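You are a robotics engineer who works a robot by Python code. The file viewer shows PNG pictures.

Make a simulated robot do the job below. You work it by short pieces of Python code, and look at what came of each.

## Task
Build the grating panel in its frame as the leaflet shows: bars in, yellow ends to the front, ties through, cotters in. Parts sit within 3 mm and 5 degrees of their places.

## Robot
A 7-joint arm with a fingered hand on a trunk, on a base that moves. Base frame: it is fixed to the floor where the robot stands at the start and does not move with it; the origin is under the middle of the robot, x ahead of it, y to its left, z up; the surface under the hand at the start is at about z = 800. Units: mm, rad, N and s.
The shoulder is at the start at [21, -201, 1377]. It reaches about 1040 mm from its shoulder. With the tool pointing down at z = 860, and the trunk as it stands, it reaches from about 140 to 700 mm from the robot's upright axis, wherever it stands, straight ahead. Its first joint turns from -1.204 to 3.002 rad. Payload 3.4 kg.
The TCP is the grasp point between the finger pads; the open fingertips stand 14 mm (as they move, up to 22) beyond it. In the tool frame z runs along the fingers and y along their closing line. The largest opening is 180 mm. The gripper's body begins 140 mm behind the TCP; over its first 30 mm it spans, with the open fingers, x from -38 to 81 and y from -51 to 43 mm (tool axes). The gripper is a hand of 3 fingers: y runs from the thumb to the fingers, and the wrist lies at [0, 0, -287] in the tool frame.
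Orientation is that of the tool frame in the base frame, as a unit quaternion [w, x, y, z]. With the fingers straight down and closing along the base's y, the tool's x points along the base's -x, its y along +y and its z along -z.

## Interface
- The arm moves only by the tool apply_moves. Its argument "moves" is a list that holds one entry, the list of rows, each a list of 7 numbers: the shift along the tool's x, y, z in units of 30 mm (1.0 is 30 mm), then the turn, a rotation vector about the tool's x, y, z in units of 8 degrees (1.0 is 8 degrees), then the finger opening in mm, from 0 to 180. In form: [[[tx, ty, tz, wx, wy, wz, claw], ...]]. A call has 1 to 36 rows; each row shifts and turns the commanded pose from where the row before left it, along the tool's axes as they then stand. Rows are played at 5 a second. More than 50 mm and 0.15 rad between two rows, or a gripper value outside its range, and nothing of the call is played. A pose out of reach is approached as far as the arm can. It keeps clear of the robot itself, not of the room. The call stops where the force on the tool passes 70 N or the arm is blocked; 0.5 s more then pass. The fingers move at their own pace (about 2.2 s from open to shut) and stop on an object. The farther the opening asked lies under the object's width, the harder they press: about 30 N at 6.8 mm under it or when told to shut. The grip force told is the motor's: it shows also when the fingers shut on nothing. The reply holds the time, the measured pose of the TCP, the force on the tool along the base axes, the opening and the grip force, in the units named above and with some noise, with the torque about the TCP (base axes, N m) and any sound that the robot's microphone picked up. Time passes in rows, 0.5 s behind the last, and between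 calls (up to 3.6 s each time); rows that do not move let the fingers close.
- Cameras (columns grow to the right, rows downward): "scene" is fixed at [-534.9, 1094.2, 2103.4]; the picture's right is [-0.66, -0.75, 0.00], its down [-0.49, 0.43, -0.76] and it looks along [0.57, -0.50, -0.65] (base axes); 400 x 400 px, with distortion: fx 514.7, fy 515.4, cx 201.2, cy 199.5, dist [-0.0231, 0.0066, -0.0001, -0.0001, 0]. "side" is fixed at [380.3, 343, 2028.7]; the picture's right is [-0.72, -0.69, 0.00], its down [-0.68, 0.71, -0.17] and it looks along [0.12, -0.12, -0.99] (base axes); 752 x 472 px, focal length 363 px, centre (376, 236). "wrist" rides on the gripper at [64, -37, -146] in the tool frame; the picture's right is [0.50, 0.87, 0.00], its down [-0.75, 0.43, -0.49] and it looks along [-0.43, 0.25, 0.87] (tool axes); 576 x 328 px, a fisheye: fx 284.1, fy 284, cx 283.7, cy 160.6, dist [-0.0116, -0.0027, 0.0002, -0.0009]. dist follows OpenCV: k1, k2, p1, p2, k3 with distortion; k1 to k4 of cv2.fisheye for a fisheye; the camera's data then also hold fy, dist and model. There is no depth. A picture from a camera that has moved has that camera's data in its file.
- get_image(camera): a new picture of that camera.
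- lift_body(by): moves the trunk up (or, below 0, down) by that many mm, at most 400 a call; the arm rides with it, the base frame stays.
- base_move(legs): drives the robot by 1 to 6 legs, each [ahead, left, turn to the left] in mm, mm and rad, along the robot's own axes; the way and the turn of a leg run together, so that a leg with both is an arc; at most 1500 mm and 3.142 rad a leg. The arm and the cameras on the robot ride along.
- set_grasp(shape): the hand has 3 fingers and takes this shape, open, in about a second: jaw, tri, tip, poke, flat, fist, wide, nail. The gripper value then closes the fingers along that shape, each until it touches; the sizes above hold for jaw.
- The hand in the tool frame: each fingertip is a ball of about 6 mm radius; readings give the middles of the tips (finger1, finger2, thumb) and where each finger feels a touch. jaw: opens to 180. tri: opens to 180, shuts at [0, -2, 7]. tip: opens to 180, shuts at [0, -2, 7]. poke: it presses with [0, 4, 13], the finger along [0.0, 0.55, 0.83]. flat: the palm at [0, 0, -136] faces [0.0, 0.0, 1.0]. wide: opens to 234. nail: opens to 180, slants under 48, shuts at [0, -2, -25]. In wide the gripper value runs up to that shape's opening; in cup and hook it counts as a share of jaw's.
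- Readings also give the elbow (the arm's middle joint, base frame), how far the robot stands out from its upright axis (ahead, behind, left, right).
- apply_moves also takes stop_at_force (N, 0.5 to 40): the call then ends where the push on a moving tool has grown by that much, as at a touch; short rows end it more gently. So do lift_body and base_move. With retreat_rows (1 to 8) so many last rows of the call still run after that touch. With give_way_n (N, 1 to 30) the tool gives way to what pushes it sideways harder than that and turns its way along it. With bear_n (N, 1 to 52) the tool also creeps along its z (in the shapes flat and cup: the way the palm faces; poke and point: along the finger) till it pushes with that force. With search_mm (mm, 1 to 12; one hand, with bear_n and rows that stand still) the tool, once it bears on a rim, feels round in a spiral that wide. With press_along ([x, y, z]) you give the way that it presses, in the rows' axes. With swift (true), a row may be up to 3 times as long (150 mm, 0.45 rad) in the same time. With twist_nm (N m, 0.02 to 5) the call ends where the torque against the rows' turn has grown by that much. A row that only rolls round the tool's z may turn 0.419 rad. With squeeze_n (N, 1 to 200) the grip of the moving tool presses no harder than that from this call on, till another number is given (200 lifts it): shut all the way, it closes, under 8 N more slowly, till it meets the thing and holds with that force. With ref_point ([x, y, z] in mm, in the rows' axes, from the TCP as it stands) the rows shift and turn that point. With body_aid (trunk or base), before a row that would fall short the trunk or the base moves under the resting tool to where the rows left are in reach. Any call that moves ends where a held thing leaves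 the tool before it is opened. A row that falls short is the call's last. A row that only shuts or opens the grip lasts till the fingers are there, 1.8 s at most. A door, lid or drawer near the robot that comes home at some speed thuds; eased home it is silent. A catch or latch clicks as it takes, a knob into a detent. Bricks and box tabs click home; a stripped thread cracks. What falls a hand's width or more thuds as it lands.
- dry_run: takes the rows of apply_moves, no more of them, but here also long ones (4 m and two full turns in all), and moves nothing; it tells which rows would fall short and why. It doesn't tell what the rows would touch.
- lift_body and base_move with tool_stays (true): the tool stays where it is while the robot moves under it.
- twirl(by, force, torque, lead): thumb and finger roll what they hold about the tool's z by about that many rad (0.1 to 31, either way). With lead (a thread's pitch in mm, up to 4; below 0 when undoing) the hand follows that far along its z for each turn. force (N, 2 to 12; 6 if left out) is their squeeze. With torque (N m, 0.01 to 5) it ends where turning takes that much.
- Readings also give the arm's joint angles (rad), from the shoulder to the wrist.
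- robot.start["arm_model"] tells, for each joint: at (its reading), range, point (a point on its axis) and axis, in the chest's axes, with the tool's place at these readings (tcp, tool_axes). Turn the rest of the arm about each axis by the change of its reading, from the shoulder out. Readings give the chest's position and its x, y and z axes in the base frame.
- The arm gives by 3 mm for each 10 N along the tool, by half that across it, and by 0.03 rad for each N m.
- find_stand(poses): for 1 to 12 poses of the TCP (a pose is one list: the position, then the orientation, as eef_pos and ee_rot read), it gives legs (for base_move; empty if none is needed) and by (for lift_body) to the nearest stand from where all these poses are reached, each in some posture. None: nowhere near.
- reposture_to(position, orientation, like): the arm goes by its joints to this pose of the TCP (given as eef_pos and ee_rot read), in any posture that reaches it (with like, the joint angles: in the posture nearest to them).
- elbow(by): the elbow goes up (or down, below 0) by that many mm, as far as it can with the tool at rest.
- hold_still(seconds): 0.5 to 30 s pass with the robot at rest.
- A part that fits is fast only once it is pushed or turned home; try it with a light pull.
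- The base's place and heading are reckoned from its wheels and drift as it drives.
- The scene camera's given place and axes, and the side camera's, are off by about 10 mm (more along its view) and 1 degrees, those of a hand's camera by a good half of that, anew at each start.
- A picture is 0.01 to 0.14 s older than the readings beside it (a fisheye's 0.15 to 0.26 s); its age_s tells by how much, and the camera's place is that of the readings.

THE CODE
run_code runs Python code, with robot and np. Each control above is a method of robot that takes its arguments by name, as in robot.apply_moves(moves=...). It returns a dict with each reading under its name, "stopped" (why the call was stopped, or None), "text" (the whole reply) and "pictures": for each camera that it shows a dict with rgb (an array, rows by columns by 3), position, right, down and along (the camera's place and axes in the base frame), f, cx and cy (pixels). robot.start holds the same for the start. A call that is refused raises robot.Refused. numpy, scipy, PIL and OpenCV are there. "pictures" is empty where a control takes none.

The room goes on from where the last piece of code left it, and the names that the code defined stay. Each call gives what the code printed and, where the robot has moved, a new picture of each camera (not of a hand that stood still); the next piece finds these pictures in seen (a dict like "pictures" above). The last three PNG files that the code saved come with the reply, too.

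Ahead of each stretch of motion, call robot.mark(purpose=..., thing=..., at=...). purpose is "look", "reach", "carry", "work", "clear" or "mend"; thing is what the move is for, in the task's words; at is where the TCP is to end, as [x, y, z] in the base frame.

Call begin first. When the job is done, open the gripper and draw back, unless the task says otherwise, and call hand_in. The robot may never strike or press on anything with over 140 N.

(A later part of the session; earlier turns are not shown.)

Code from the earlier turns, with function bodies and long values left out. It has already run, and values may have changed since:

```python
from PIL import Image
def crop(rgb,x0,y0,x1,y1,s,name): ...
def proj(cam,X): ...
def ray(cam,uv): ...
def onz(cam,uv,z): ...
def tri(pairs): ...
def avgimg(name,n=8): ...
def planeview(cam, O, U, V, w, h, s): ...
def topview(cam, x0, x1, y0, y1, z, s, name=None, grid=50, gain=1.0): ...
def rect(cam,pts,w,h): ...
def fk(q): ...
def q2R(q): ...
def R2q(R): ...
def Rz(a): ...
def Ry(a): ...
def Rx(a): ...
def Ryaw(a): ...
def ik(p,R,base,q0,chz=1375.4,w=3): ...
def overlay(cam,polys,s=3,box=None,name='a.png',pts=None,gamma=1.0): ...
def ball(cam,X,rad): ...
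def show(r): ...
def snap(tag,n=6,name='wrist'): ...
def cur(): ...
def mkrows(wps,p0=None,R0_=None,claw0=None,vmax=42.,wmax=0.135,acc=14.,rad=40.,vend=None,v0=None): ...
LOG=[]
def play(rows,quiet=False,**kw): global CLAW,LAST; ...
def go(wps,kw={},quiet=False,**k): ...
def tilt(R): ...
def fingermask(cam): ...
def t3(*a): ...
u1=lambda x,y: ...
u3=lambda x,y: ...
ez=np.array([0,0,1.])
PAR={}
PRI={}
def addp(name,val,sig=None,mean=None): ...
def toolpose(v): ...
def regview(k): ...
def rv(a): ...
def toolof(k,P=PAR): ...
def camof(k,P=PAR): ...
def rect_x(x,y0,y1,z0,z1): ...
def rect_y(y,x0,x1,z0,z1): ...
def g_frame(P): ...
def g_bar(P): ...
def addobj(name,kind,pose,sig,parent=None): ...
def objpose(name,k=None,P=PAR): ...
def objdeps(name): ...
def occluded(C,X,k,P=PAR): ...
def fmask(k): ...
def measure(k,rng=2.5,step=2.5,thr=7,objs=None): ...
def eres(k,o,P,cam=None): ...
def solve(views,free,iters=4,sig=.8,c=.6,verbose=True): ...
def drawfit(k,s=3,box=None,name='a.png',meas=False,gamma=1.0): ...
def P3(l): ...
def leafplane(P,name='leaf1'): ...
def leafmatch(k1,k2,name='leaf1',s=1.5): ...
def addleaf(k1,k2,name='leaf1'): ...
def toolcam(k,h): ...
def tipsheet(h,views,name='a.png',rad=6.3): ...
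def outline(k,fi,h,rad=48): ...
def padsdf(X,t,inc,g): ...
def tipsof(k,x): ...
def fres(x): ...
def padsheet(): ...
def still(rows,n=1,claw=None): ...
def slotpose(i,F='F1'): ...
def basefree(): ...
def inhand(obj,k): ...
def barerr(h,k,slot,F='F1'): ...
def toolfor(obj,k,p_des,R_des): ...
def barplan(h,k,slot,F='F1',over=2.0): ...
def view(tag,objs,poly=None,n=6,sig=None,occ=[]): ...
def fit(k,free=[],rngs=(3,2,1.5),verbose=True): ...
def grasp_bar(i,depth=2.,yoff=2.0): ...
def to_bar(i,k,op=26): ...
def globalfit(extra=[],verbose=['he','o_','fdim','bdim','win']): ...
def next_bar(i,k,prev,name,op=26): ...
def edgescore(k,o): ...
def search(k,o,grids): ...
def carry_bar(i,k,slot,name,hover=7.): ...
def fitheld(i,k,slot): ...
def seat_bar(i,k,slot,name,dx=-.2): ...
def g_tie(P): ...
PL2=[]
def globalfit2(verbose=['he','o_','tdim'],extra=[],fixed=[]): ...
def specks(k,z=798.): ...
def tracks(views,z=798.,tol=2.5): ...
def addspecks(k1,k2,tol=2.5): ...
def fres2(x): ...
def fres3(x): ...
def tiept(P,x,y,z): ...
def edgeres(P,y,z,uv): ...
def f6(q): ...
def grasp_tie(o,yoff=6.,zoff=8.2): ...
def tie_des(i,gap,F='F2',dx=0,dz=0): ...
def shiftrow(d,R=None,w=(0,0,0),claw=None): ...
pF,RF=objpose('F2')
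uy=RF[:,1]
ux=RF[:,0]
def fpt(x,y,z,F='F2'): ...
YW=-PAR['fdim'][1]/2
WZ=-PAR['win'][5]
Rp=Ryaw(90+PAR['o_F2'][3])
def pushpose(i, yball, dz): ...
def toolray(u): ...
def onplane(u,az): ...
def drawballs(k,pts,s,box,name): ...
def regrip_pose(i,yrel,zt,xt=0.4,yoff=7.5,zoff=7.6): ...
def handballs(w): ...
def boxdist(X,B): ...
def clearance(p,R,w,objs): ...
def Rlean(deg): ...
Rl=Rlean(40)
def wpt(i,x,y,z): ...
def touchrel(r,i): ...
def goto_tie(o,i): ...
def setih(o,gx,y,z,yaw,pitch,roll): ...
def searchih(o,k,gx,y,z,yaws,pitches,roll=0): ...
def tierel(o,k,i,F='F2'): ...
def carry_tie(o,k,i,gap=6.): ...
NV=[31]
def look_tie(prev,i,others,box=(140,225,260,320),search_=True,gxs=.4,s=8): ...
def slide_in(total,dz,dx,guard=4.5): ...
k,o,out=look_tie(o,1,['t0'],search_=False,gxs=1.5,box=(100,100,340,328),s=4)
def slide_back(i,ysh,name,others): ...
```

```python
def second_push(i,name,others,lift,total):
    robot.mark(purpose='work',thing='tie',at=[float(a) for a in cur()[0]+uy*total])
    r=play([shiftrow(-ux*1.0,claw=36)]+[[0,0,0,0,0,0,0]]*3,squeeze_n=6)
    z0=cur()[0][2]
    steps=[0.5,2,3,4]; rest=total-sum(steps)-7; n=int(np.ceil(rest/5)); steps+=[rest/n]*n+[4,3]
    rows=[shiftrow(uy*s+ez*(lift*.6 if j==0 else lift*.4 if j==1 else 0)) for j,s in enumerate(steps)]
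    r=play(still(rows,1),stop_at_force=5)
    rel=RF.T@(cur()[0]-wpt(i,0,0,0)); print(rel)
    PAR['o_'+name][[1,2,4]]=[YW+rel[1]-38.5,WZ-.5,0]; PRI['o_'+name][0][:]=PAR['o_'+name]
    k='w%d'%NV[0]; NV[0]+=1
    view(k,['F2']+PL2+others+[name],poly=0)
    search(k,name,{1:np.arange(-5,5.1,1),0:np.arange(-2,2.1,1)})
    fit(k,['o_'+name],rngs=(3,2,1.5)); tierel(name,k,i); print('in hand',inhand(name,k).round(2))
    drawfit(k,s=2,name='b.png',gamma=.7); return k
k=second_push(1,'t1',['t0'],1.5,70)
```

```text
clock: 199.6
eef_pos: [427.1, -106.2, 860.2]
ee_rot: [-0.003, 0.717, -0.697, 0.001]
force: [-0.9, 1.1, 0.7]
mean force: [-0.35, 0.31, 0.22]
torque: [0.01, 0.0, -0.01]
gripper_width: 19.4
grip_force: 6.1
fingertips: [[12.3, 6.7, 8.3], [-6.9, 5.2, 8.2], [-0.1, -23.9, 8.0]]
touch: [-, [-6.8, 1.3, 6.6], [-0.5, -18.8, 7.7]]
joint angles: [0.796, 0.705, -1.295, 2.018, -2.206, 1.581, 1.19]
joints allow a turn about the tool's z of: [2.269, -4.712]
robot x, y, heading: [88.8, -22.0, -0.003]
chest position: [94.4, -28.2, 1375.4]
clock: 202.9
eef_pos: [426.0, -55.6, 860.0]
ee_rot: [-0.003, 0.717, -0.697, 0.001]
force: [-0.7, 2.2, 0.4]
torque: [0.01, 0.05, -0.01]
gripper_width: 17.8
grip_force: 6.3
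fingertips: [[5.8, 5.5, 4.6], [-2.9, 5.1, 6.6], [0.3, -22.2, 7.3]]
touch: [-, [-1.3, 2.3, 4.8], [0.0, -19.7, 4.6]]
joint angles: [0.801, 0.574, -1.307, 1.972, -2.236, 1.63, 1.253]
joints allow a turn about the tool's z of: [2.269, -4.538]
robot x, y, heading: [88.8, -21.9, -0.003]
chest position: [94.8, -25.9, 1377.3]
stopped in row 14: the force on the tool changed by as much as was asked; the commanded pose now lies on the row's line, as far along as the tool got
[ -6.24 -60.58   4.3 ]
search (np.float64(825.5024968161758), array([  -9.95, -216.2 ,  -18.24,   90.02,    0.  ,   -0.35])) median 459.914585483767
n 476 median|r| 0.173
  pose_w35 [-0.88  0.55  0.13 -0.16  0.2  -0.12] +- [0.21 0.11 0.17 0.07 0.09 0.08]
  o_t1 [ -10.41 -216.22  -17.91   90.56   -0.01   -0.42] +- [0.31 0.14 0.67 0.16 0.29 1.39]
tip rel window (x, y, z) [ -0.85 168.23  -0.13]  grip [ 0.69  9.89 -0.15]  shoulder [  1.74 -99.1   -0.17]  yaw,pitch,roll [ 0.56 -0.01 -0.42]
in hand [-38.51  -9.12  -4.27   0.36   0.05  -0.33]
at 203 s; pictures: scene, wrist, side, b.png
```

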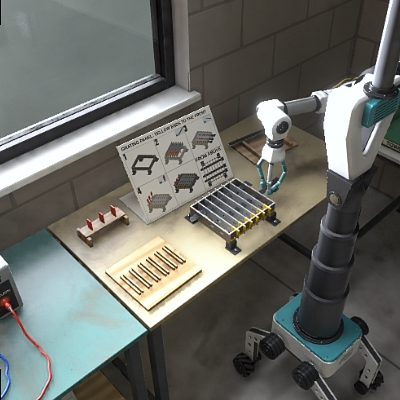

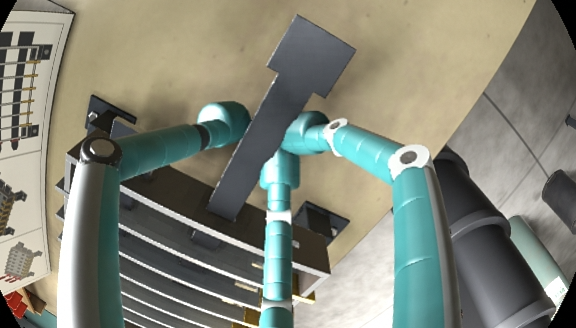

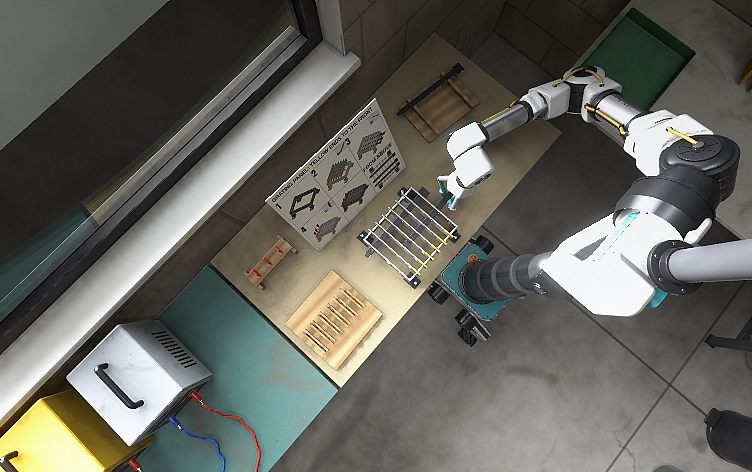

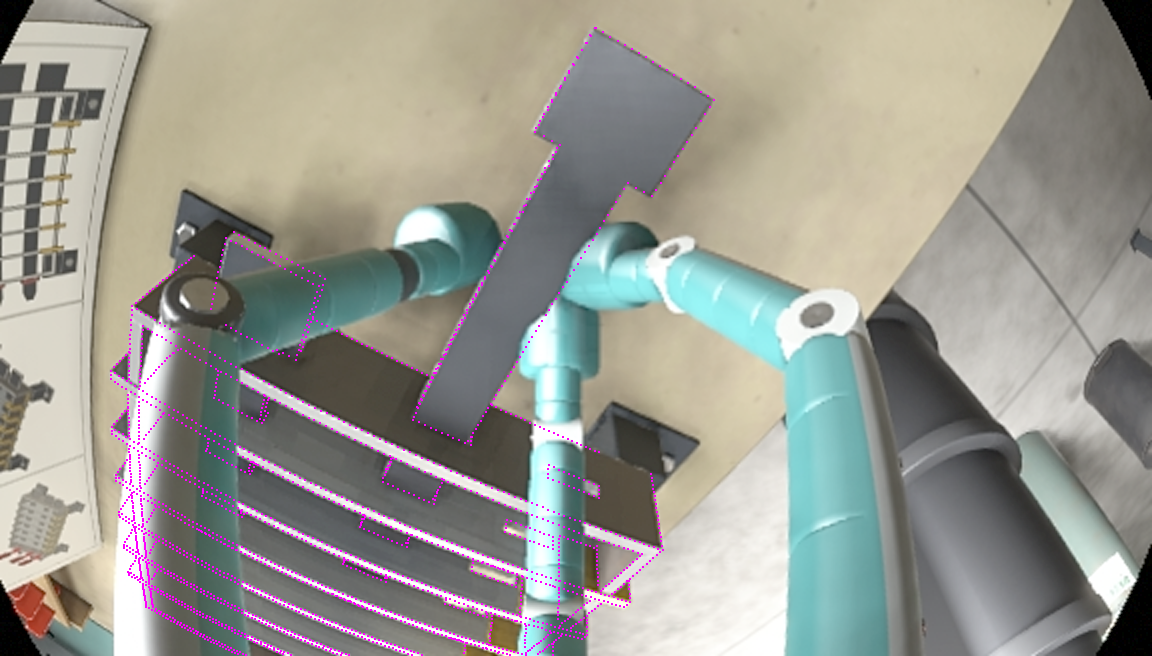

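```python
robot.mark(purpose='work',thing='tie',at=[float(a) for a in cur()[0]+uy*20])
r=play(still([shiftrow(uy*s) for s in (3,5,5,4,3)],1),stop_at_force=7)
def look_t(i,name,others,ysh,poly=0):
    PAR['o_'+name][[1,2,4]]=[YW+ysh,WZ-.5,0]; PRI['o_'+name][0][:]=PAR['o_'+name]
    k='w%d'%NV[0]; NV[0]+=1
    view(k,['F2']+PL2+others+[name],poly=poly)
    search(k,name,{1:np.arange(-5,5.1,1),0:np.arange(-2,2.1,1)})
    fit(k,['o_'+name],rngs=(3,2,1.5)); tierel(name,k,i); print('in hand',inhand(name,k).round(2))
    drawfit(k,s=2,name='b.png',gamma=.7); return k
rel=RF.T@(cur()[0]-wpt(1,0,0,0)); print(rel)
k=look_t(1,'t1',['t0'],rel[1]-38.5)
```

```text
clock: 204.4
eef_pos: [424.9, -40.1, 858.9]
ee_rot: [-0.001, 0.716, -0.698, 0.002]
force: [-1.9, -3.4, 0.4]
torque: [-0.01, 0.0, -0.04]
gripper_width: 17.7
grip_force: 6.3
fingertips: [[7.0, 4.7, 6.6], [-1.9, 5.0, 7.1], [0.3, -22.2, 7.3]]
touch: [[4.7, 2.7, 5.2], [-0.5, 2.9, 4.7], [0.4, -18.4, 4.8]]
joint angles: [0.805, 0.522, -1.312, 1.946, -2.244, 1.655, 1.276]
joints allow a turn about the tool's z of: [2.094, -4.538]
robot x, y, heading: [88.8, -22.0, -0.003]
chest position: [94.9, -26.3, 1377.1]
[ -6.97 -45.06   3.2 ]
search (np.float64(747.1536844235463), array([ -10.41, -202.68,  -18.24,   90.56,    0.  ,   -0.42])) median 596.5320287060023
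n 579 median|r| 0.179
  pose_w36 [ 0.18 -0.83  0.8  -0.19  0.23 -0.09] +- [0.16 0.09 0.14 0.06 0.08 0.07]
  o_t1 [ -10.48 -203.5   -17.26   90.41    0.05   -0.44] +- [0.28 0.12 0.66 0.14 0.29 1.39]
tip rel window (x, y, z) [ -0.23 180.95   0.26]  grip [ 0.9  22.62  0.39]  shoulder [  1.67 -86.38   0.47]  yaw,pitch,roll [ 0.41  0.05 -0.44]
in hand [-40.11  -9.    -3.74   0.32  -0.15  -0.54]
at 204 s; pictures: scene, wrist, side, b.png
```

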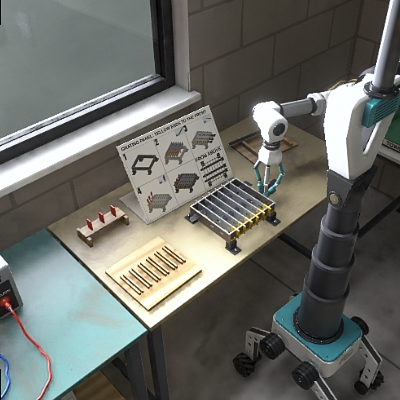

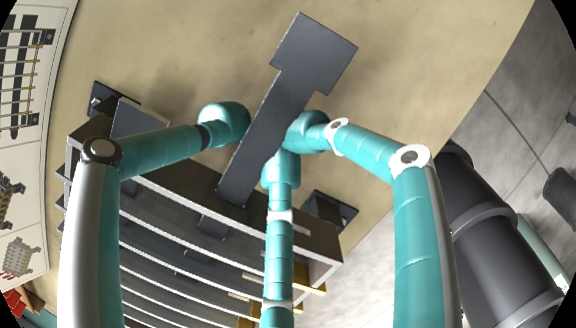

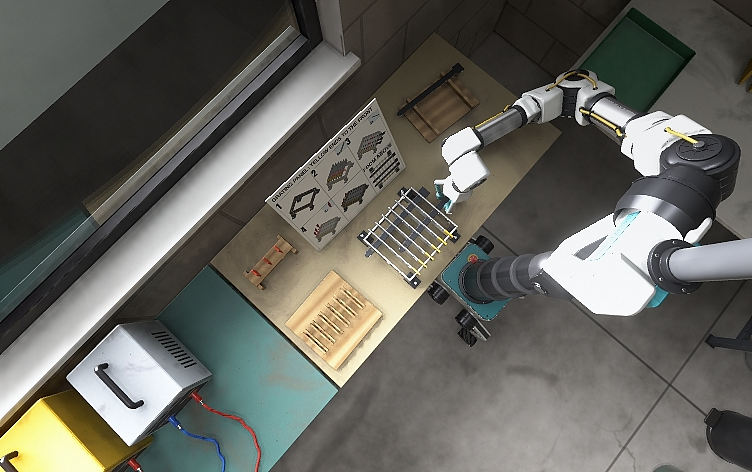

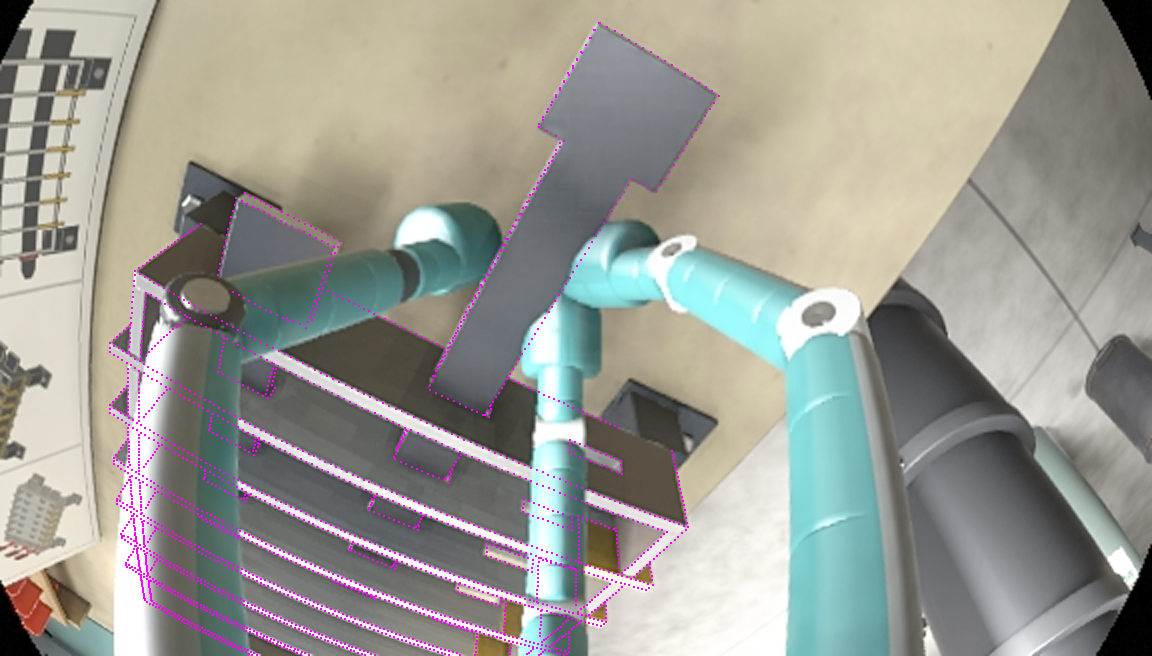

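```python
def behind_head(i,name,others,lead=0.):
    p0,R0=cur(); p0=p0+uy*lead; yend=PAR['o_'+name][1]-YW-29.9
    pe=wpt(i,8.0,yend-20-9,-7.0)
    wps=[(p0+ux*3-uy*8+ez*17,None,42,14),(wpt(i,0,-82,27),Rlean(12),22),(wpt(i,7,yend-24,24),Rlean(36),8),(pe+ez*12-uy*1,Rl,8,14),(pe,Rl,8,10)]
    rows,poses=mkrows(wps,p0,R0,42,vmax=34,acc=12,rad=14)
    for (p,R),rw in zip(poses,rows): print(np.round(RF.T@(p-wpt(i,0,0,0)),1),round(rw[6]),clearance(p,R,rw[6],[name,'F2']+others))
    rows=[[0,0,0,0,0,0,42]]+rows
    robot.mark(purpose='reach',thing='tie head',at=[float(a) for a in pe])
    r=play(still(rows,1)); rel=RF.T@(cur()[0]-wpt(i,0,0,0)); print(rel); return rel
rel=behind_head(1,'t1',['t0'],lead=3.)
PRI['o_t1'][0][:]=PAR['o_t1']; PRI['o_t1'][0][2]=WZ-.6; PRI['o_t1'][1][:]=[1,2,.4,.4,.2,1.5]
k='w%d'%NV[0]; NV[0]+=1
view(k,['F2']+PL2+['t0','t1'],poly=0); fit(k,['o_t1'],rngs=(4,3,2,1.5)); tierel('t1',k,1); print(clearance(*toolof(k),8,['t1']))
drawfit(k,s=2,name='b.png',gamma=.7)
```

```text
[ -5.2 -46.8  13.3] 42 {'t1': 4.5, 'F2': 3.2, 't0': 21.3}
[ -3.4 -54.6  21.1] 39 {'t1': 7.1, 'F2': 14.3, 't0': 29.8}
[ -1.5 -69.9  24.4] 30 {'t1': 6.3, 'F2': 35.0, 't0': 43.3}
[  0.9 -89.5  26.6] 20 {'t1': 7.3, 'F2': 59.8, 't0': 60.8}
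[   3.2 -108.3   25.6] 16 {'t1': 5.6, 'F2': 81.4, 't0': 77.0}
[   5.3 -126.4   24.7] 11 {'t1': 10.9, 'F2': 102.4, 't0': 93.2}
[   6.8 -138.4   22.9] 8 {'t1': 16.2, 'F2': 116.2, 't0': 103.9}
[   7.6 -143.7   13.2] 8 {'t1': 13.2, 'F2': 121.3, 't0': 107.4}
[   8.  -145.9    1.6] 8 {'t1': 9.5, 'F2': 123.5, 't0': 108.1}
[   8.  -145.3   -7. ] 8 {'t1': 6.9, 'F2': 122.9, 't0': 107.1}
clock: 207.7
eef_pos: [442.3, -142.5, 850.7]
ee_rot: [-0.241, 0.672, -0.656, -0.246]
force: [0.8, 0.5, 0.0]
torque: [-0.01, 0.07, -0.01]
gripper_width: 7.5
grip_force: 0.1
fingertips: [[9.4, 4.7, 7.7], [-8.5, 4.6, 7.4], [0.0, -10.6, 8.7]]
joint angles: [0.4, 1.091, -1.058, 1.787, -1.429, 0.819, 0.222]
joints allow a turn about the tool's z of: [2.793, -3.142]
robot x, y, heading: [88.8, -22.0, -0.003]
chest position: [94.6, -29.7, 1376.2]
[   8.01 -147.84   -5.02]
n 54 median|r| 0.149
  pose_w37 [-0.21 -0.24 -0.09 -0.01  0.01  0.02] +- [0.42 0.57 0.38 0.13 0.15 0.12]
  o_t1 [ -10.3  -203.16  -18.23   90.49    0.02   -0.41] +- [0.4  1.39 0.35 0.26 0.19 1.19]
tip rel window (x, y, z) [ -0.44 181.29  -0.58]  grip [ 0.92 22.95 -0.53]  shoulder [  1.85 -86.04  -0.49]  yaw,pitch,roll [ 0.49  0.02 -0.41]
{'t1': 10.3}
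at 208 s; pictures: scene, wrist, side, b.png
```

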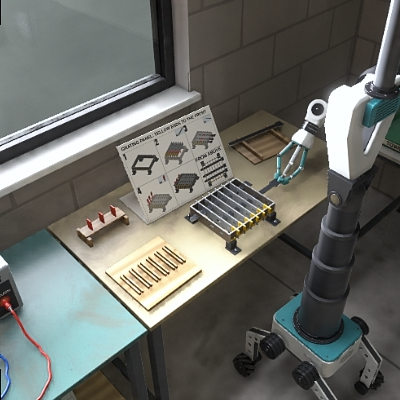

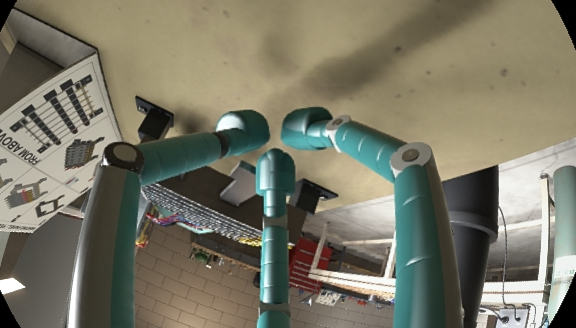

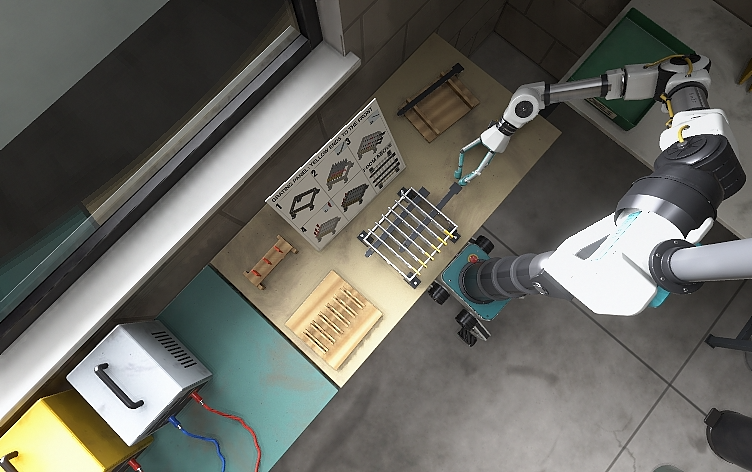

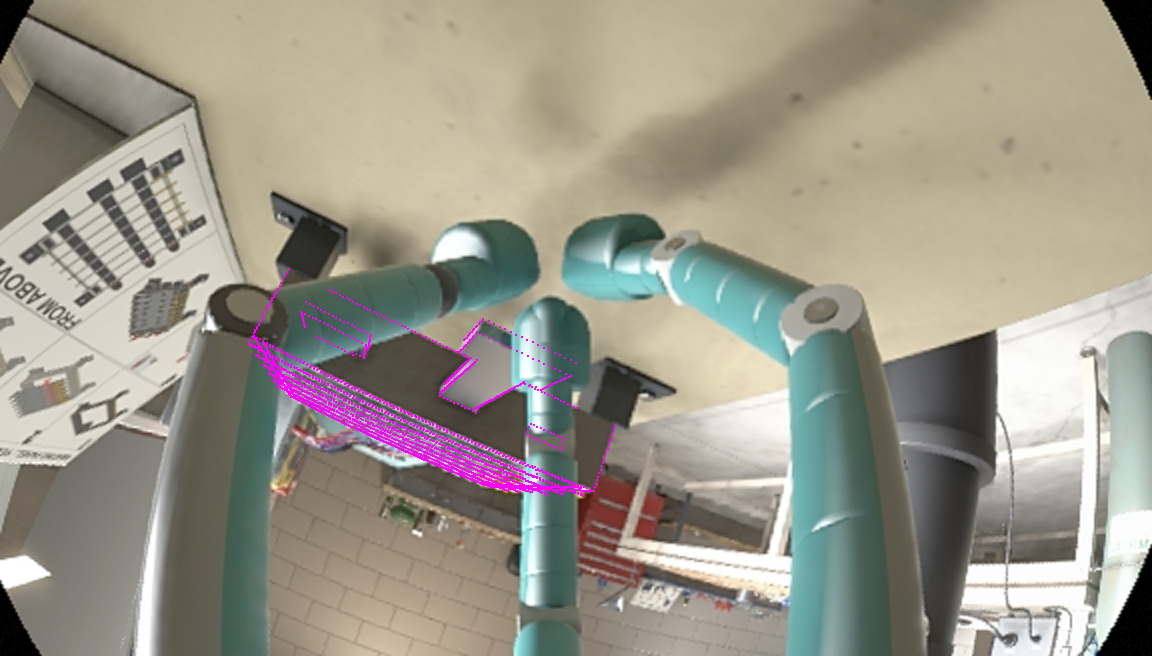

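```python
def push_home(i,name,others):
    rel=RF.T@(cur()[0]-wpt(i,0,0,0)); total=-43.0-rel[1]; dz=np.clip(-7.0-rel[2],-2,2)
    end=[4,3,2,2,2,2]; rest=total-7-sum(end); n=int(np.ceil(rest/5)); steps=[3,4]+[rest/n]*n+end
    rows=[shiftrow(uy*s+ez*(dz/2 if j<2 else .03)) for j,s in enumerate(steps)]
    robot.mark(purpose='work',thing='tie',at=[float(a) for a in cur()[0]+uy*(total-3)])
    r=play(still(rows,2),stop_at_force=10,squeeze_n=30)
    rel=RF.T@(cur()[0]-wpt(i,0,0,0)); print(rel)
    if r.get('touch') and r['touch'][1]: print('touch at',touchrel(r,i))
    PAR['o_'+name][1]=YW+min(0,rel[1]+16.4+29.9); PRI['o_'+name][0][:]=PAR['o_'+name]
    k='w%d'%NV[0]; NV[0]+=1
    view(k,['F2']+PL2+others+[name],poly=0); fit(k,['o_'+name],rngs=(4,3,2,1.5)); tierel(name,k,i)
    drawfit(k,s=4,box=(150,80,400,290),name='b.png',gamma=.7)
    Image.fromarray(overlay(avgimg('side',8),[],7,(345,160,480,300),None,gamma=.8)).save('c.png')
    return k
k=push_home(1,'t1',['t0'])
```

```text
clock: 213.8
eef_pos: [440.4, -40.7, 849.3]
ee_rot: [-0.241, 0.672, -0.656, -0.246]
force: [0.4, -9.0, 1.8]
mean force: [-0.32, -7.16, 1.62]
torque: [0.02, 0.03, 0.09]
gripper_width: 6.6
grip_force: 0.0
fingertips: [[9.4, 4.7, 7.7], [-4.2, 3.9, 6.4], [0.0, -10.6, 8.7]]
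touch: [-, [-14.5, 5.9, 7.0], -]
joint angles: [0.489, 0.894, -1.124, 1.826, -1.696, 0.838, 0.545]
joints allow a turn about the tool's z of: [2.443, -3.491]
robot x, y, heading: [88.8, -22.1, -0.003]
chest position: [93.5, -30.9, 1376.5]
[  8.51 -46.02  -6.4 ]
touch at [  2.6 -30.4  -2.4]
n 164 median|r| 0.168
  pose_w38 [-0.83 -0.03  0.11 -0.02  0.05  0.12] +- [0.21 0.2  0.13 0.11 0.08 0.12]
  o_t1 [ -11.44 -118.3   -18.26   90.4    -0.01   -0.3 ] +- [0.36 1.33 0.36 0.39 0.2  1.32]
tip rel window (x, y, z) [ -1.16 266.15  -0.45]  grip [ -0.05 107.81  -0.49]  shoulder [ 0.71 -1.19 -0.52]  yaw,pitch,roll [ 0.4  -0.01 -0.3 ]
at 214 s; pictures: scene, wrist, side, b.png, c.png
```

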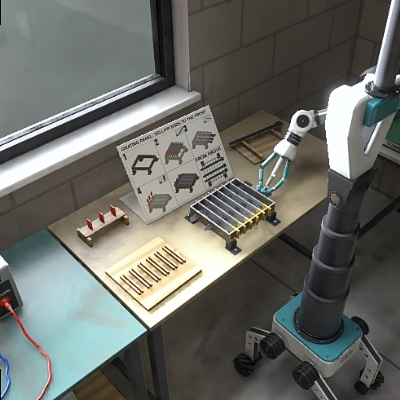

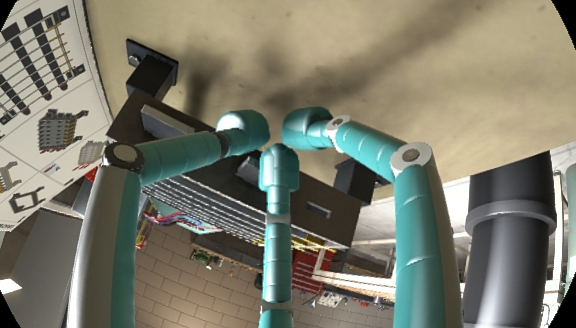

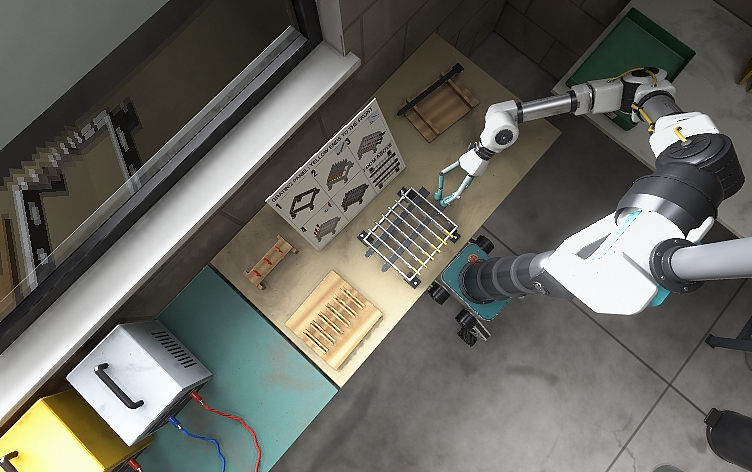

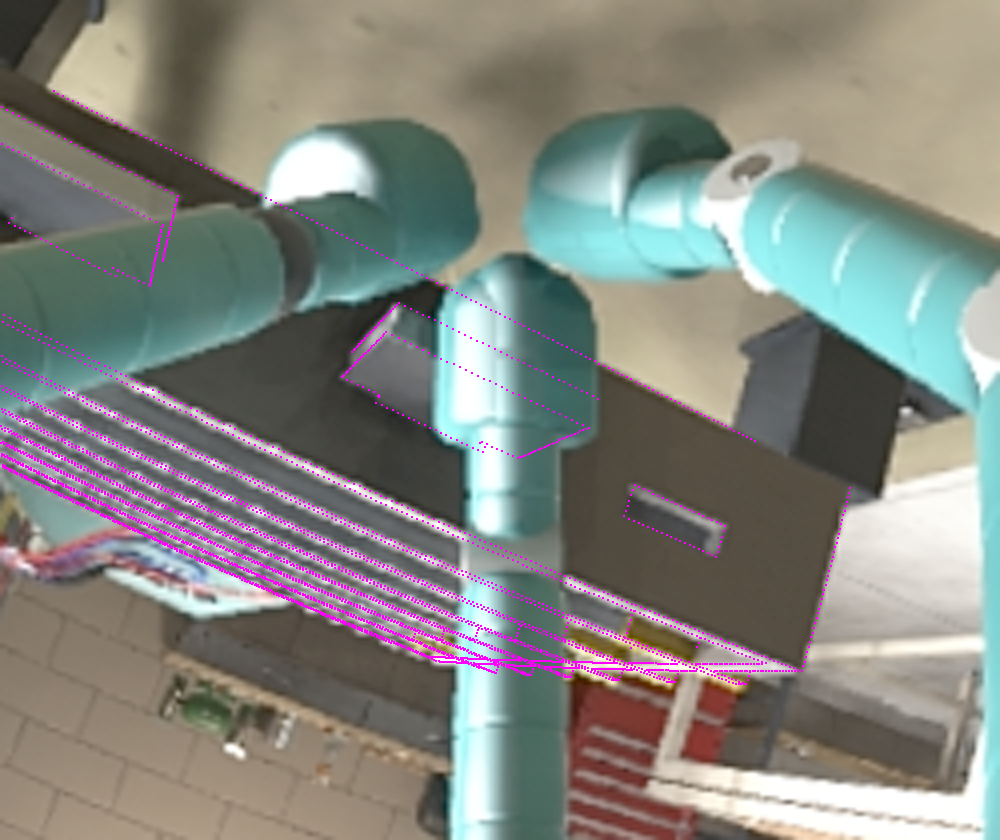

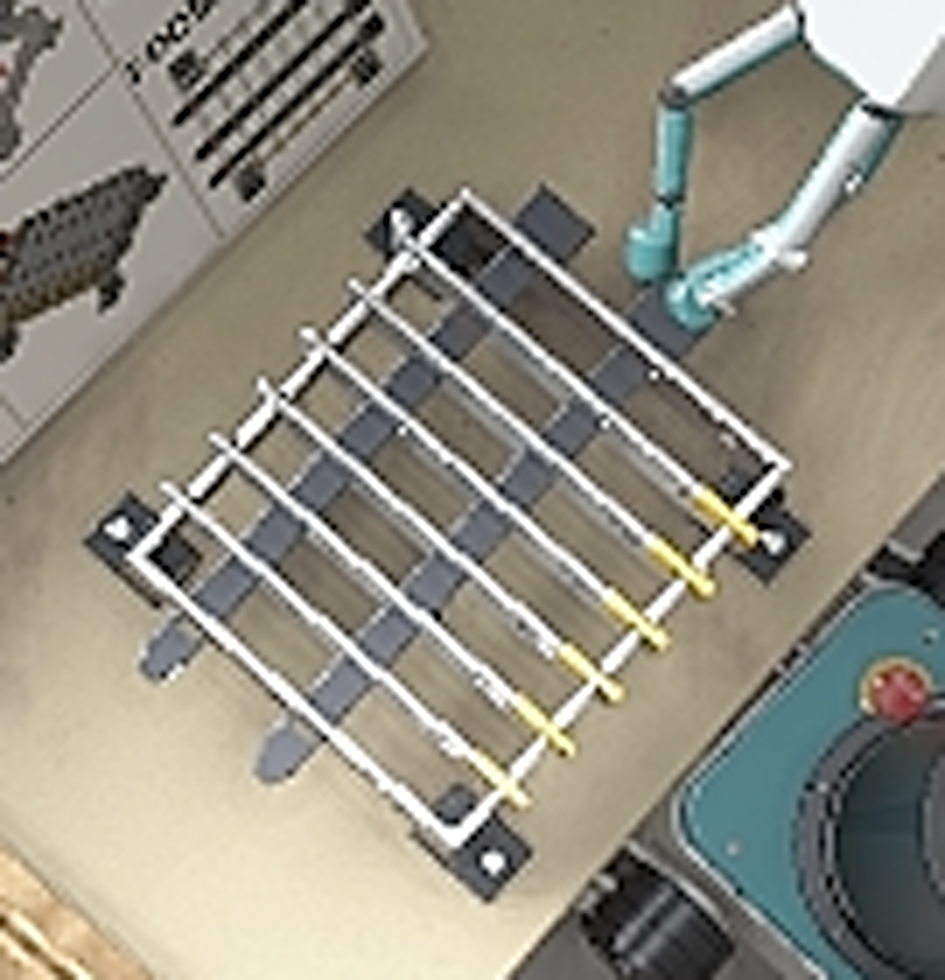

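```python
PAR['o_t1'][1]=YW; PRI['o_t1'][0][:]=PAR['o_t1']; PRI['o_t1'][1][:]=[.6,.4,.3,.2,.1,1]
GX=107.
p0,R0=cur(); pg,Rg=grasp_tie('rt2',yoff=4.5,zoff=6.6)
wps=[(p0-uy*45+ez*10,None,12),(pg+ez*48+np.array([-55,32,0]),Rg,42),(pg+ez*26,Rg,48,22),(pg,Rg,48,12)]
rows,poses=mkrows(wps,p0+uy*3,R0,8,vmax=42,acc=14,rad=30)
print([clearance(p,R,rw[6],['t0','t1','rt2']) for (p,R),rw in zip(poses,rows)])
d=robot.dry_run(moves=[rows]); print(d['text'])
if 'every row is in reach' in d['text']:
    robot.mark(purpose='reach',thing='tie',at=[float(a) for a in pg])
    r=play(still(rows,2))
    PRI['o_rt2'][0][:]=PAR['o_rt2']; PRI['o_rt2'][1][:]=[.5,.8,.2,.1,.05,.3]
    k='w%d'%NV[0]; NV[0]+=1
    W=view(k,['rt2'],poly=36)
    fit(k,['o_rt2']); print('in hand',inhand('rt2',k).round(2), pg)
    drawfit(k,s=2,name='b.png',gamma=.7)
```

```text
[{'t0': 26.4, 't1': 5.0, 'rt2': 262.6}, {'t0': 46.7, 't1': 30.1, 'rt2': 254.9}, {'t0': 65.3, 't1': 57.6, 'rt2': 232.6}, {'t0': 81.8, 't1': 86.8, 'rt2': 203.2}, {'t0': 105.8, 't1': 120.3, 'rt2': 175.4}, {'t0': 131.0, 't1': 155.1, 'rt2': 146.1}, {'t0': 159.6, 't1': 190.6, 'rt2': 116.4}, {'t0': 190.9, 't1': 226.3, 'rt2': 88.1}, {'t0': 222.9, 't1': 261.9, 'rt2': 62.3}, {'t0': 247.9, 't1': 288.9, 'rt2': 45.6}, {'t0': 264.6, 't1': 306.9, 'rt2': 35.2}, {'t0': 280.2, 't1': 324.1, 'rt2': 27.2}, {'t0': 295.8, 't1': 341.2, 'rt2': 20.9}, {'t0': 301.1, 't1': 347.1, 'rt2': 14.6}, {'t0': 300.3, 't1': 346.7, 'rt2': 5.8}, {'t0': 298.9, 't1': 345.4, 'rt2': 2.6}]
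every row is in reach
fingertips at the last pose, as now bent (base frame): [[728.0, -327.0, 830.0], [730.0, -314.0, 831.0], [745.0, -320.0, 829.0]]
clock: 217.5
eef_pos: [734.8, -319.3, 836.3]
ee_rot: [-0.002, -0.664, 0.748, -0.001]
force: [0.0, -0.1, -0.3]
mean force: [0.35, -0.24, -0.18]
torque: [0.0, 0.01, -0.01]
gripper_width: 47.2
grip_force: 0.0
fingertips: [[27.7, 15.6, 7.3], [-27.5, 14.6, 8.0], [0.2, -31.7, 7.8]]
joint angles: [1.044, 0.606, -1.185, 0.862, -1.95, 1.344, 0.328]
joints allow a turn about the tool's z of: [2.793, -3.316]
robot x, y, heading: [88.8, -22.0, -0.003]
chest position: [95.7, -28.5, 1376.5]
n 63 median|r| 0.164
  pose_w39 [-0.4   0.41  0.56  0.04 -0.01 -0.05] +- [0.43 0.63 0.52 0.14 0.15 0.1 ]
  o_rt2 [ 725.67 -426.2   830.52   83.      0.03    0.17] +- [0.41 0.7  0.12 0.08 0.05 0.3 ]
in hand [-107.71   -4.03   -6.96   -0.15   -0.09    0.09] [ 734.05 -318.92  837.1 ]
at 218 s; pictures: scene, wrist, side, b.png
```

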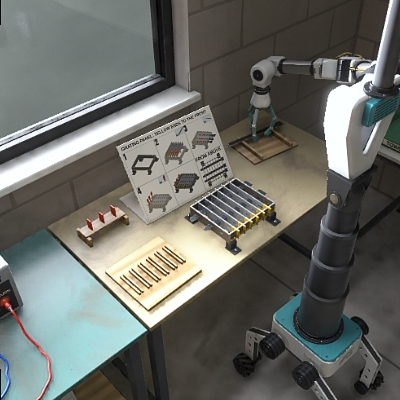

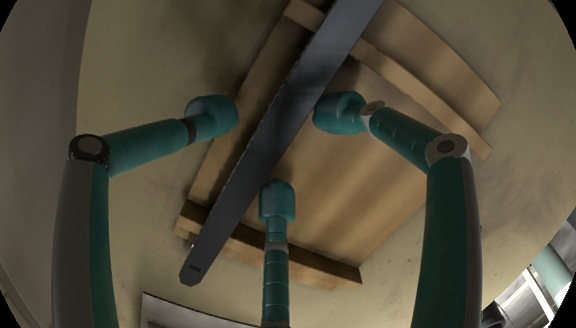

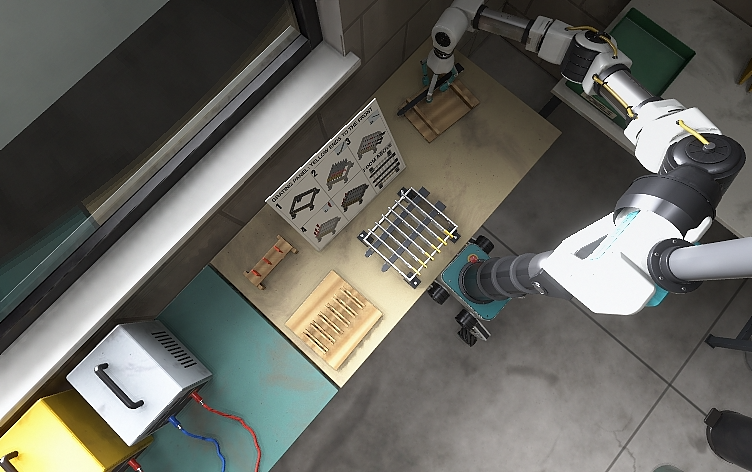

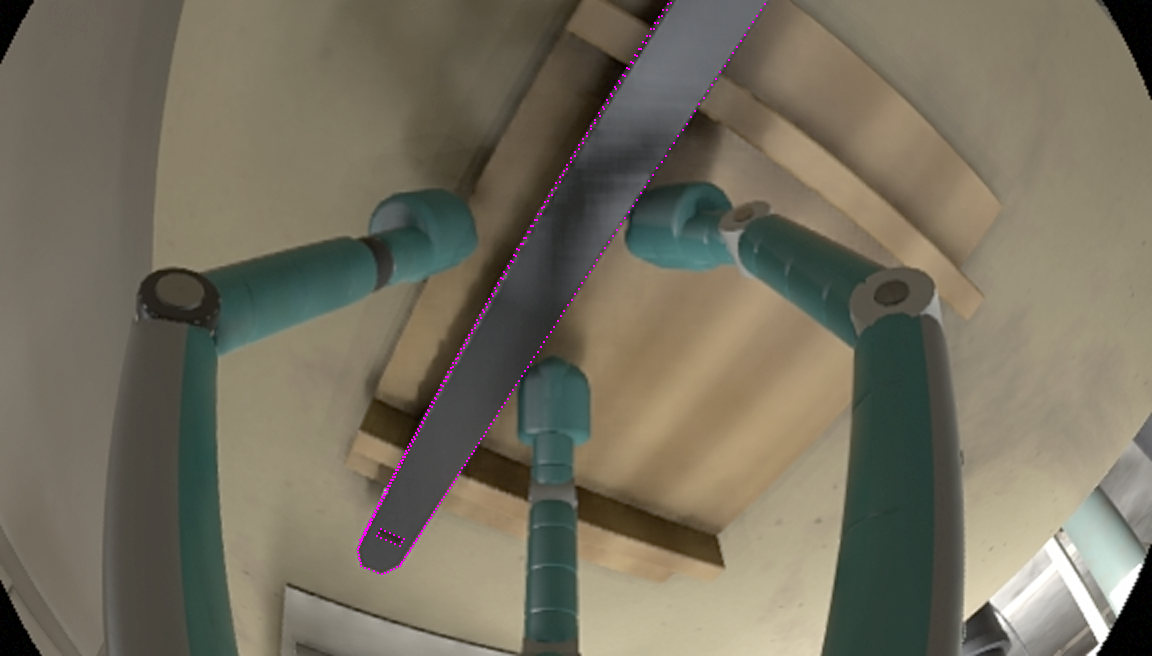

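```python
robot.mark(purpose='reach',thing='tie',at=[float(a) for a in cur()[0]])
r=play([[0,0,0,0,0,0,38]]+[[0,0,0,0,0,0,0]]*4,squeeze_n=6)
addobj('ht2a','tie',inhand('rt2',k)+[0,-2,0,0,0,0],[2,3,.5,2,.15,1],'tool')
k='w%d'%NV[0]; NV[0]+=1
W=view(k,['ht2a'],poly=0)
search(k,'ht2a',{1:np.arange(-4,4.1,.5),3:np.arange(-2,2.1,.5)})
fit(k,['o_ht2a'],rngs=(4,3,2,1.5)); q=PAR['o_ht2a'].copy()
drawfit(k,s=2,name='a.png',gamma=.7)
if r.get('touch') and all(t is not None for t in r['touch']) and r['fingertips'][0][0]-r['fingertips'][1][0]>10.5:
    robot.mark(purpose='carry',thing='tie',at=[float(a) for a in cur()[0]+ez*22])
    r=play(still([shiftrow(ez*s) for s in (2,5,7,5,3)],2))
    addobj('ht2b','tie',q,[.5,2,1.5,4,4,2],'tool')
    k='w%d'%NV[0]; NV[0]+=1
    W=view(k,['ht2b'],poly=0)
    searchih('ht2b',k,-q[0],q[1]-q[0]*np.radians(q[3]),-7.,np.arange(-5,5.1,.5),np.arange(-8,6.1,.5))
    fit(k,['o_ht2b'],rngs=(3,2,1.5))
    drawfit(k,s=2,name='b.png',gamma=.7)
```

```text
clock: 220.9
eef_pos: [734.5, -317.8, 836.7]
ee_rot: [-0.002, -0.664, 0.748, -0.001]
force: [-0.1, -0.2, -0.1]
mean force: [-0.18, -0.04, 0.02]
torque: [-0.01, -0.01, -0.01]
gripper_width: 13.7
grip_force: 5.9
fingertips: [[-3.6, -0.8, 5.4], [-10.9, 5.9, 4.4], [-0.1, -12.4, 5.3]]
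touch: [[-0.1, -0.2, -0.9], -, [0.1, -10.1, 1.5]]
joint angles: [1.044, 0.607, -1.185, 0.869, -1.95, 1.344, 0.333]
joints allow a turn about the tool's z of: [2.618, -3.316]
robot x, y, heading: [88.8, -22.0, -0.003]
chest position: [96.1, -28.6, 1376.5]
search (np.float64(430.04796258011174), array([-107.71,   -6.03,   -6.96,    1.85,   -0.09,    0.09])) median 349.7973923313308
n 36 median|r| 0.784
  pose_w40 [0. 0. 0. 0. 0. 0.] +- [0.7  0.7  0.7  0.15 0.15 0.15]
  o_ht2a [-106.91   -9.77   -6.86    3.79   -0.14    0.08] +- [1.53 0.29 0.48 0.11 0.14 1.  ]
at 221 s; pictures: scene, wrist, side, a.png
```

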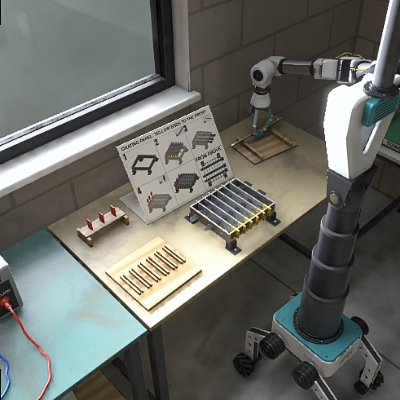

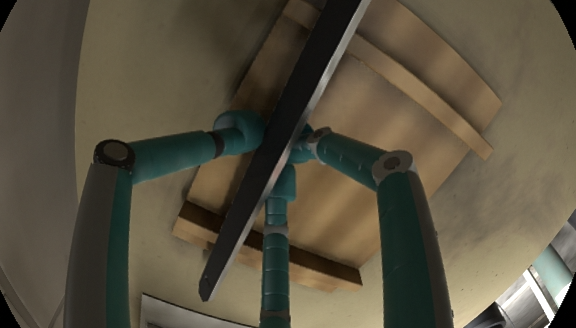

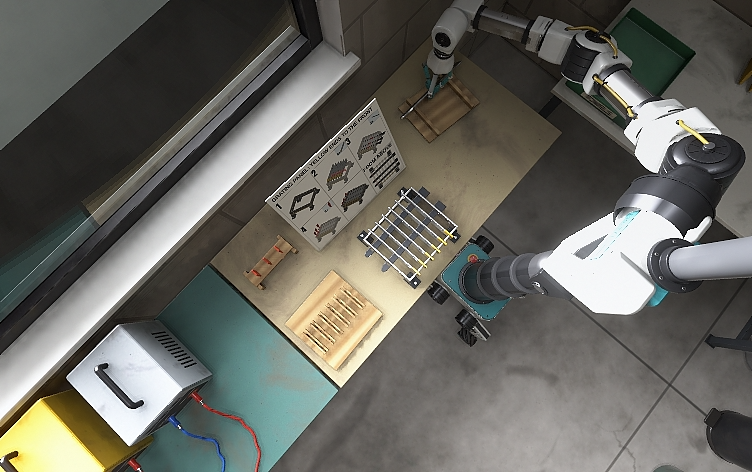

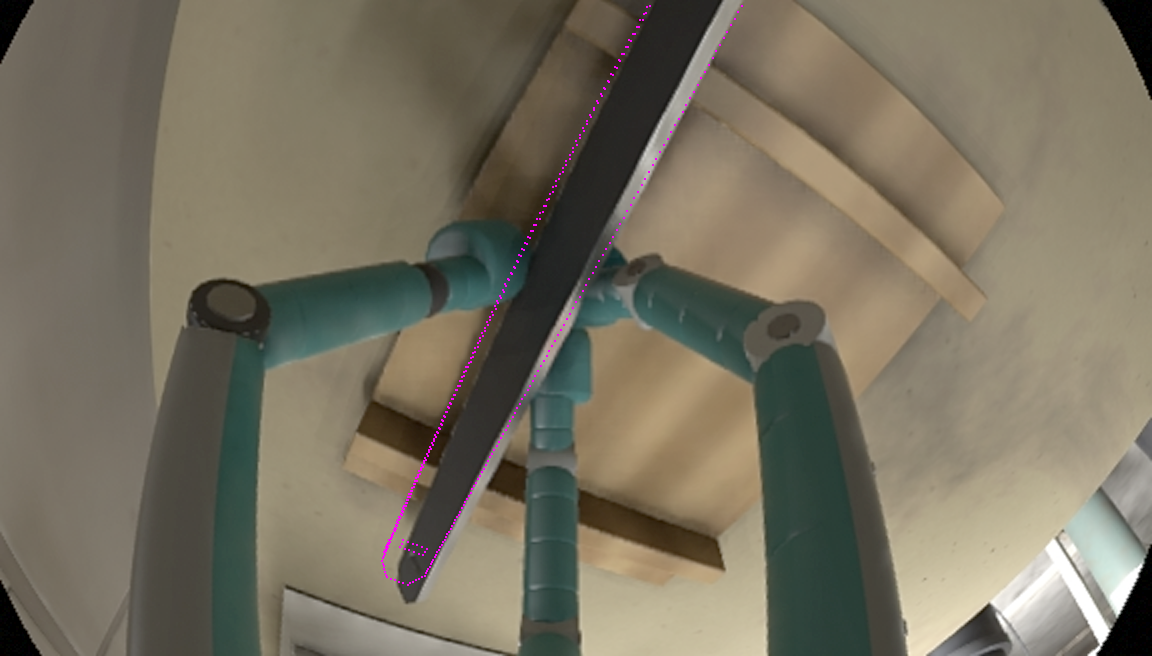

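```python
import itertools
o='ht2a'; best=[]; edgescore(k,o)
for y,z,yaw,pit,roll in itertools.product(np.arange(-6,1,1.5),np.arange(-3,10,2.),[1,2,3,4],[-2,0,2],[45,55,65]):
    setih(o,107,y,z,yaw,pit,roll); best.append((edgescore(k,o),y,z,yaw,pit,roll))
best.sort(reverse=True); print(best[:4]); setih(o,107,*best[0][1:]); PRI['o_'+o][0][:]=PAR['o_'+o]; PRI['o_'+o][1][:]=[1.5,3,4,3,3,15]
fit(k,['o_'+o],rngs=(4,3,2,1.5))
p,R=objpose(o,k); print([(p+R[:,0]*s).round(1) for s in(0,40,107,200,267)], R[:,1].round(2))
print('low edge z at rails',[(p+R[:,0]*s-R[:,1]*9.9-R[:,2]*2.5).round(1) for s in(45,205)])
drawfit(k,s=2,name='a.png',gamma=.6)
print([ (l['clock'],l['mean force']) for l in LOG[-12:] if 'mean force' in l])
```

```text
[(np.float64(649.0540195886488), np.float64(-3.0), np.float64(9.0), 4, 0, 45), (np.float64(641.834021843591), np.float64(-3.0), np.float64(7.0), 4, 0, 45), (np.float64(631.7865926790894), np.float64(-1.5), np.float64(1.0), 4, 0, 45), (np.float64(628.8983418490462), np.float64(-1.5), np.float64(3.0), 4, 0, 45)]
n 54 median|r| 0.527
  pose_w40 [0. 0. 0. 0. 0. 0.] +- [0.7  0.7  0.7  0.15 0.15 0.15]
  o_ht2a [-106.68  -10.61    8.83    3.9    -0.49   44.19] +- [1.48 0.66 3.17 0.19 0.79 2.04]
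[array([ 732.6, -425.2,  845.7]), array([ 734.7, -385.2,  845.9]), array([ 738.1, -318.3,  846.2]), array([ 742.8, -225.4,  846.7]), array([ 746.2, -158.5,  847. ])] [-0.72  0.03  0.7 ]
low edge z at rails [array([ 740.3, -380.4,  837.2]), array([ 748.4, -220.7,  838. ])]
[(183.4, [0.21, -0.21, -2.18]), (188.2, [-0.2, 0.44, -2.53]), (197.5, [-0.23, 0.15, 0.25]), (199.6, [-0.35, 0.31, 0.22]), (213.8, [-0.32, -7.16, 1.62]), (217.5, [0.35, -0.24, -0.18]), (220.9, [-0.18, -0.04, 0.02])]
at 221 s; pictures: a.png
```

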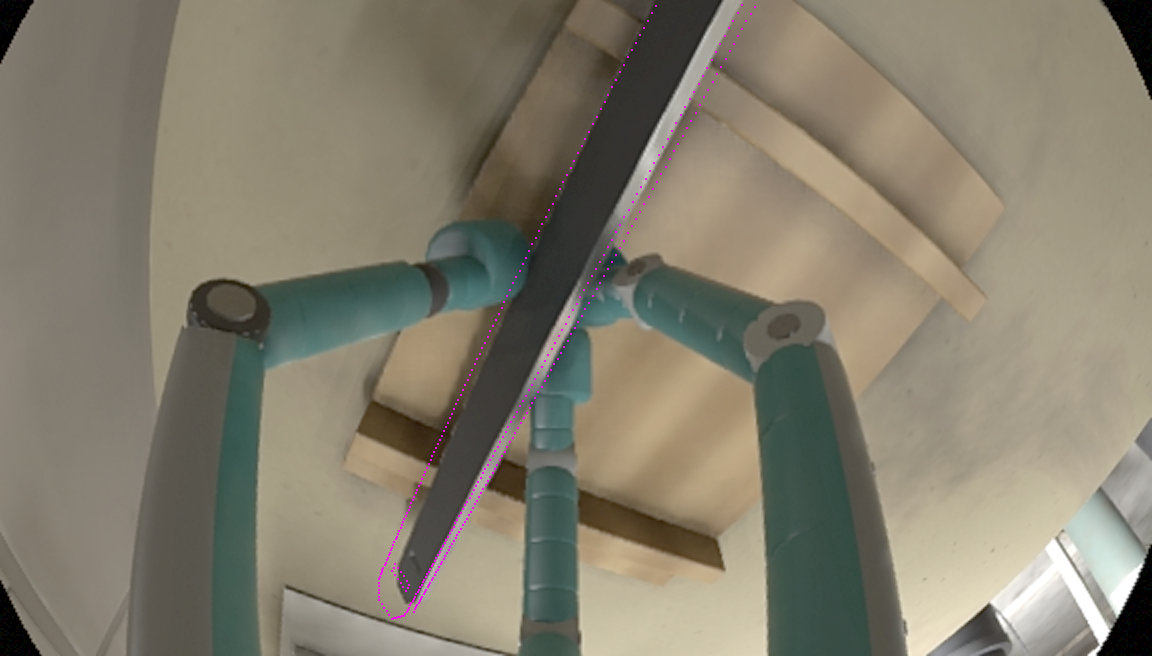

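```python
robot.mark(purpose='mend',thing='tie',at=[float(a) for a in cur()[0]+ez*1.5])
rows=[[0,0,0,0,0,0,c] for c in (16,22,28,34,42)]+[shiftrow(ez*1.5,claw=50)]
r=play(still(rows,2))
PAR['o_rt2'][:]=[726,-426,830.53,84,0,0]; PRI['o_rt2'][0][:]=PAR['o_rt2']; PRI['o_rt2'][1][:]=[5,3,.2,3,.05,.3]
k='w%d'%NV[0]; NV[0]+=1
W=view(k,['rt2'],poly=36)
search(k,'rt2',{0:np.arange(-8,12.1,1),3:np.arange(-3,4.1,.5)})
fit(k,['o_rt2'],rngs=(4,3,2,1.5)); print('in hand',inhand('rt2',k).round(2))
drawfit(k,s=2,name='b.png',gamma=.7)
```

```text
clock: 224.4
eef_pos: [733.8, -319.5, 838.2]
ee_rot: [-0.002, -0.664, 0.748, -0.001]
force: [-0.6, -1.0, -0.8]
mean force: [0.03, -0.01, -0.27]
torque: [0.0, 0.0, -0.03]
gripper_width: 48.2
grip_force: 0.1
fingertips: [[27.0, 15.8, 8.0], [-26.6, 16.0, 7.0], [-0.2, -31.2, 7.8]]
joint angles: [1.045, 0.609, -1.185, 0.871, -1.95, 1.347, 0.335]
joints allow a turn about the tool's z of: [2.618, -3.316]
robot x, y, heading: [88.8, -22.0, -0.003]
chest position: [95.6, -28.4, 1376.5]
search (np.float64(939.2950129833594), array([ 725.  , -426.  ,  830.53,   82.5 ,    0.  ,    0.  ])) median 364.04599868553953
n 66 median|r| 0.138
  pose_w41 [ 0.02  0.02 -0.17 -0.   -0.01  0.01] +- [0.69 0.68 0.6  0.15 0.15 0.15]
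  o_rt2 [ 724.96 -426.34  830.54   82.4    -0.      0.04] +- [0.79 1.29 0.12 0.17 0.05 0.3 ]
in hand [-107.58   -3.55   -8.09   -0.78   -0.18   -0.03]
at 224 s; pictures: scene, wrist, side, b.png
```

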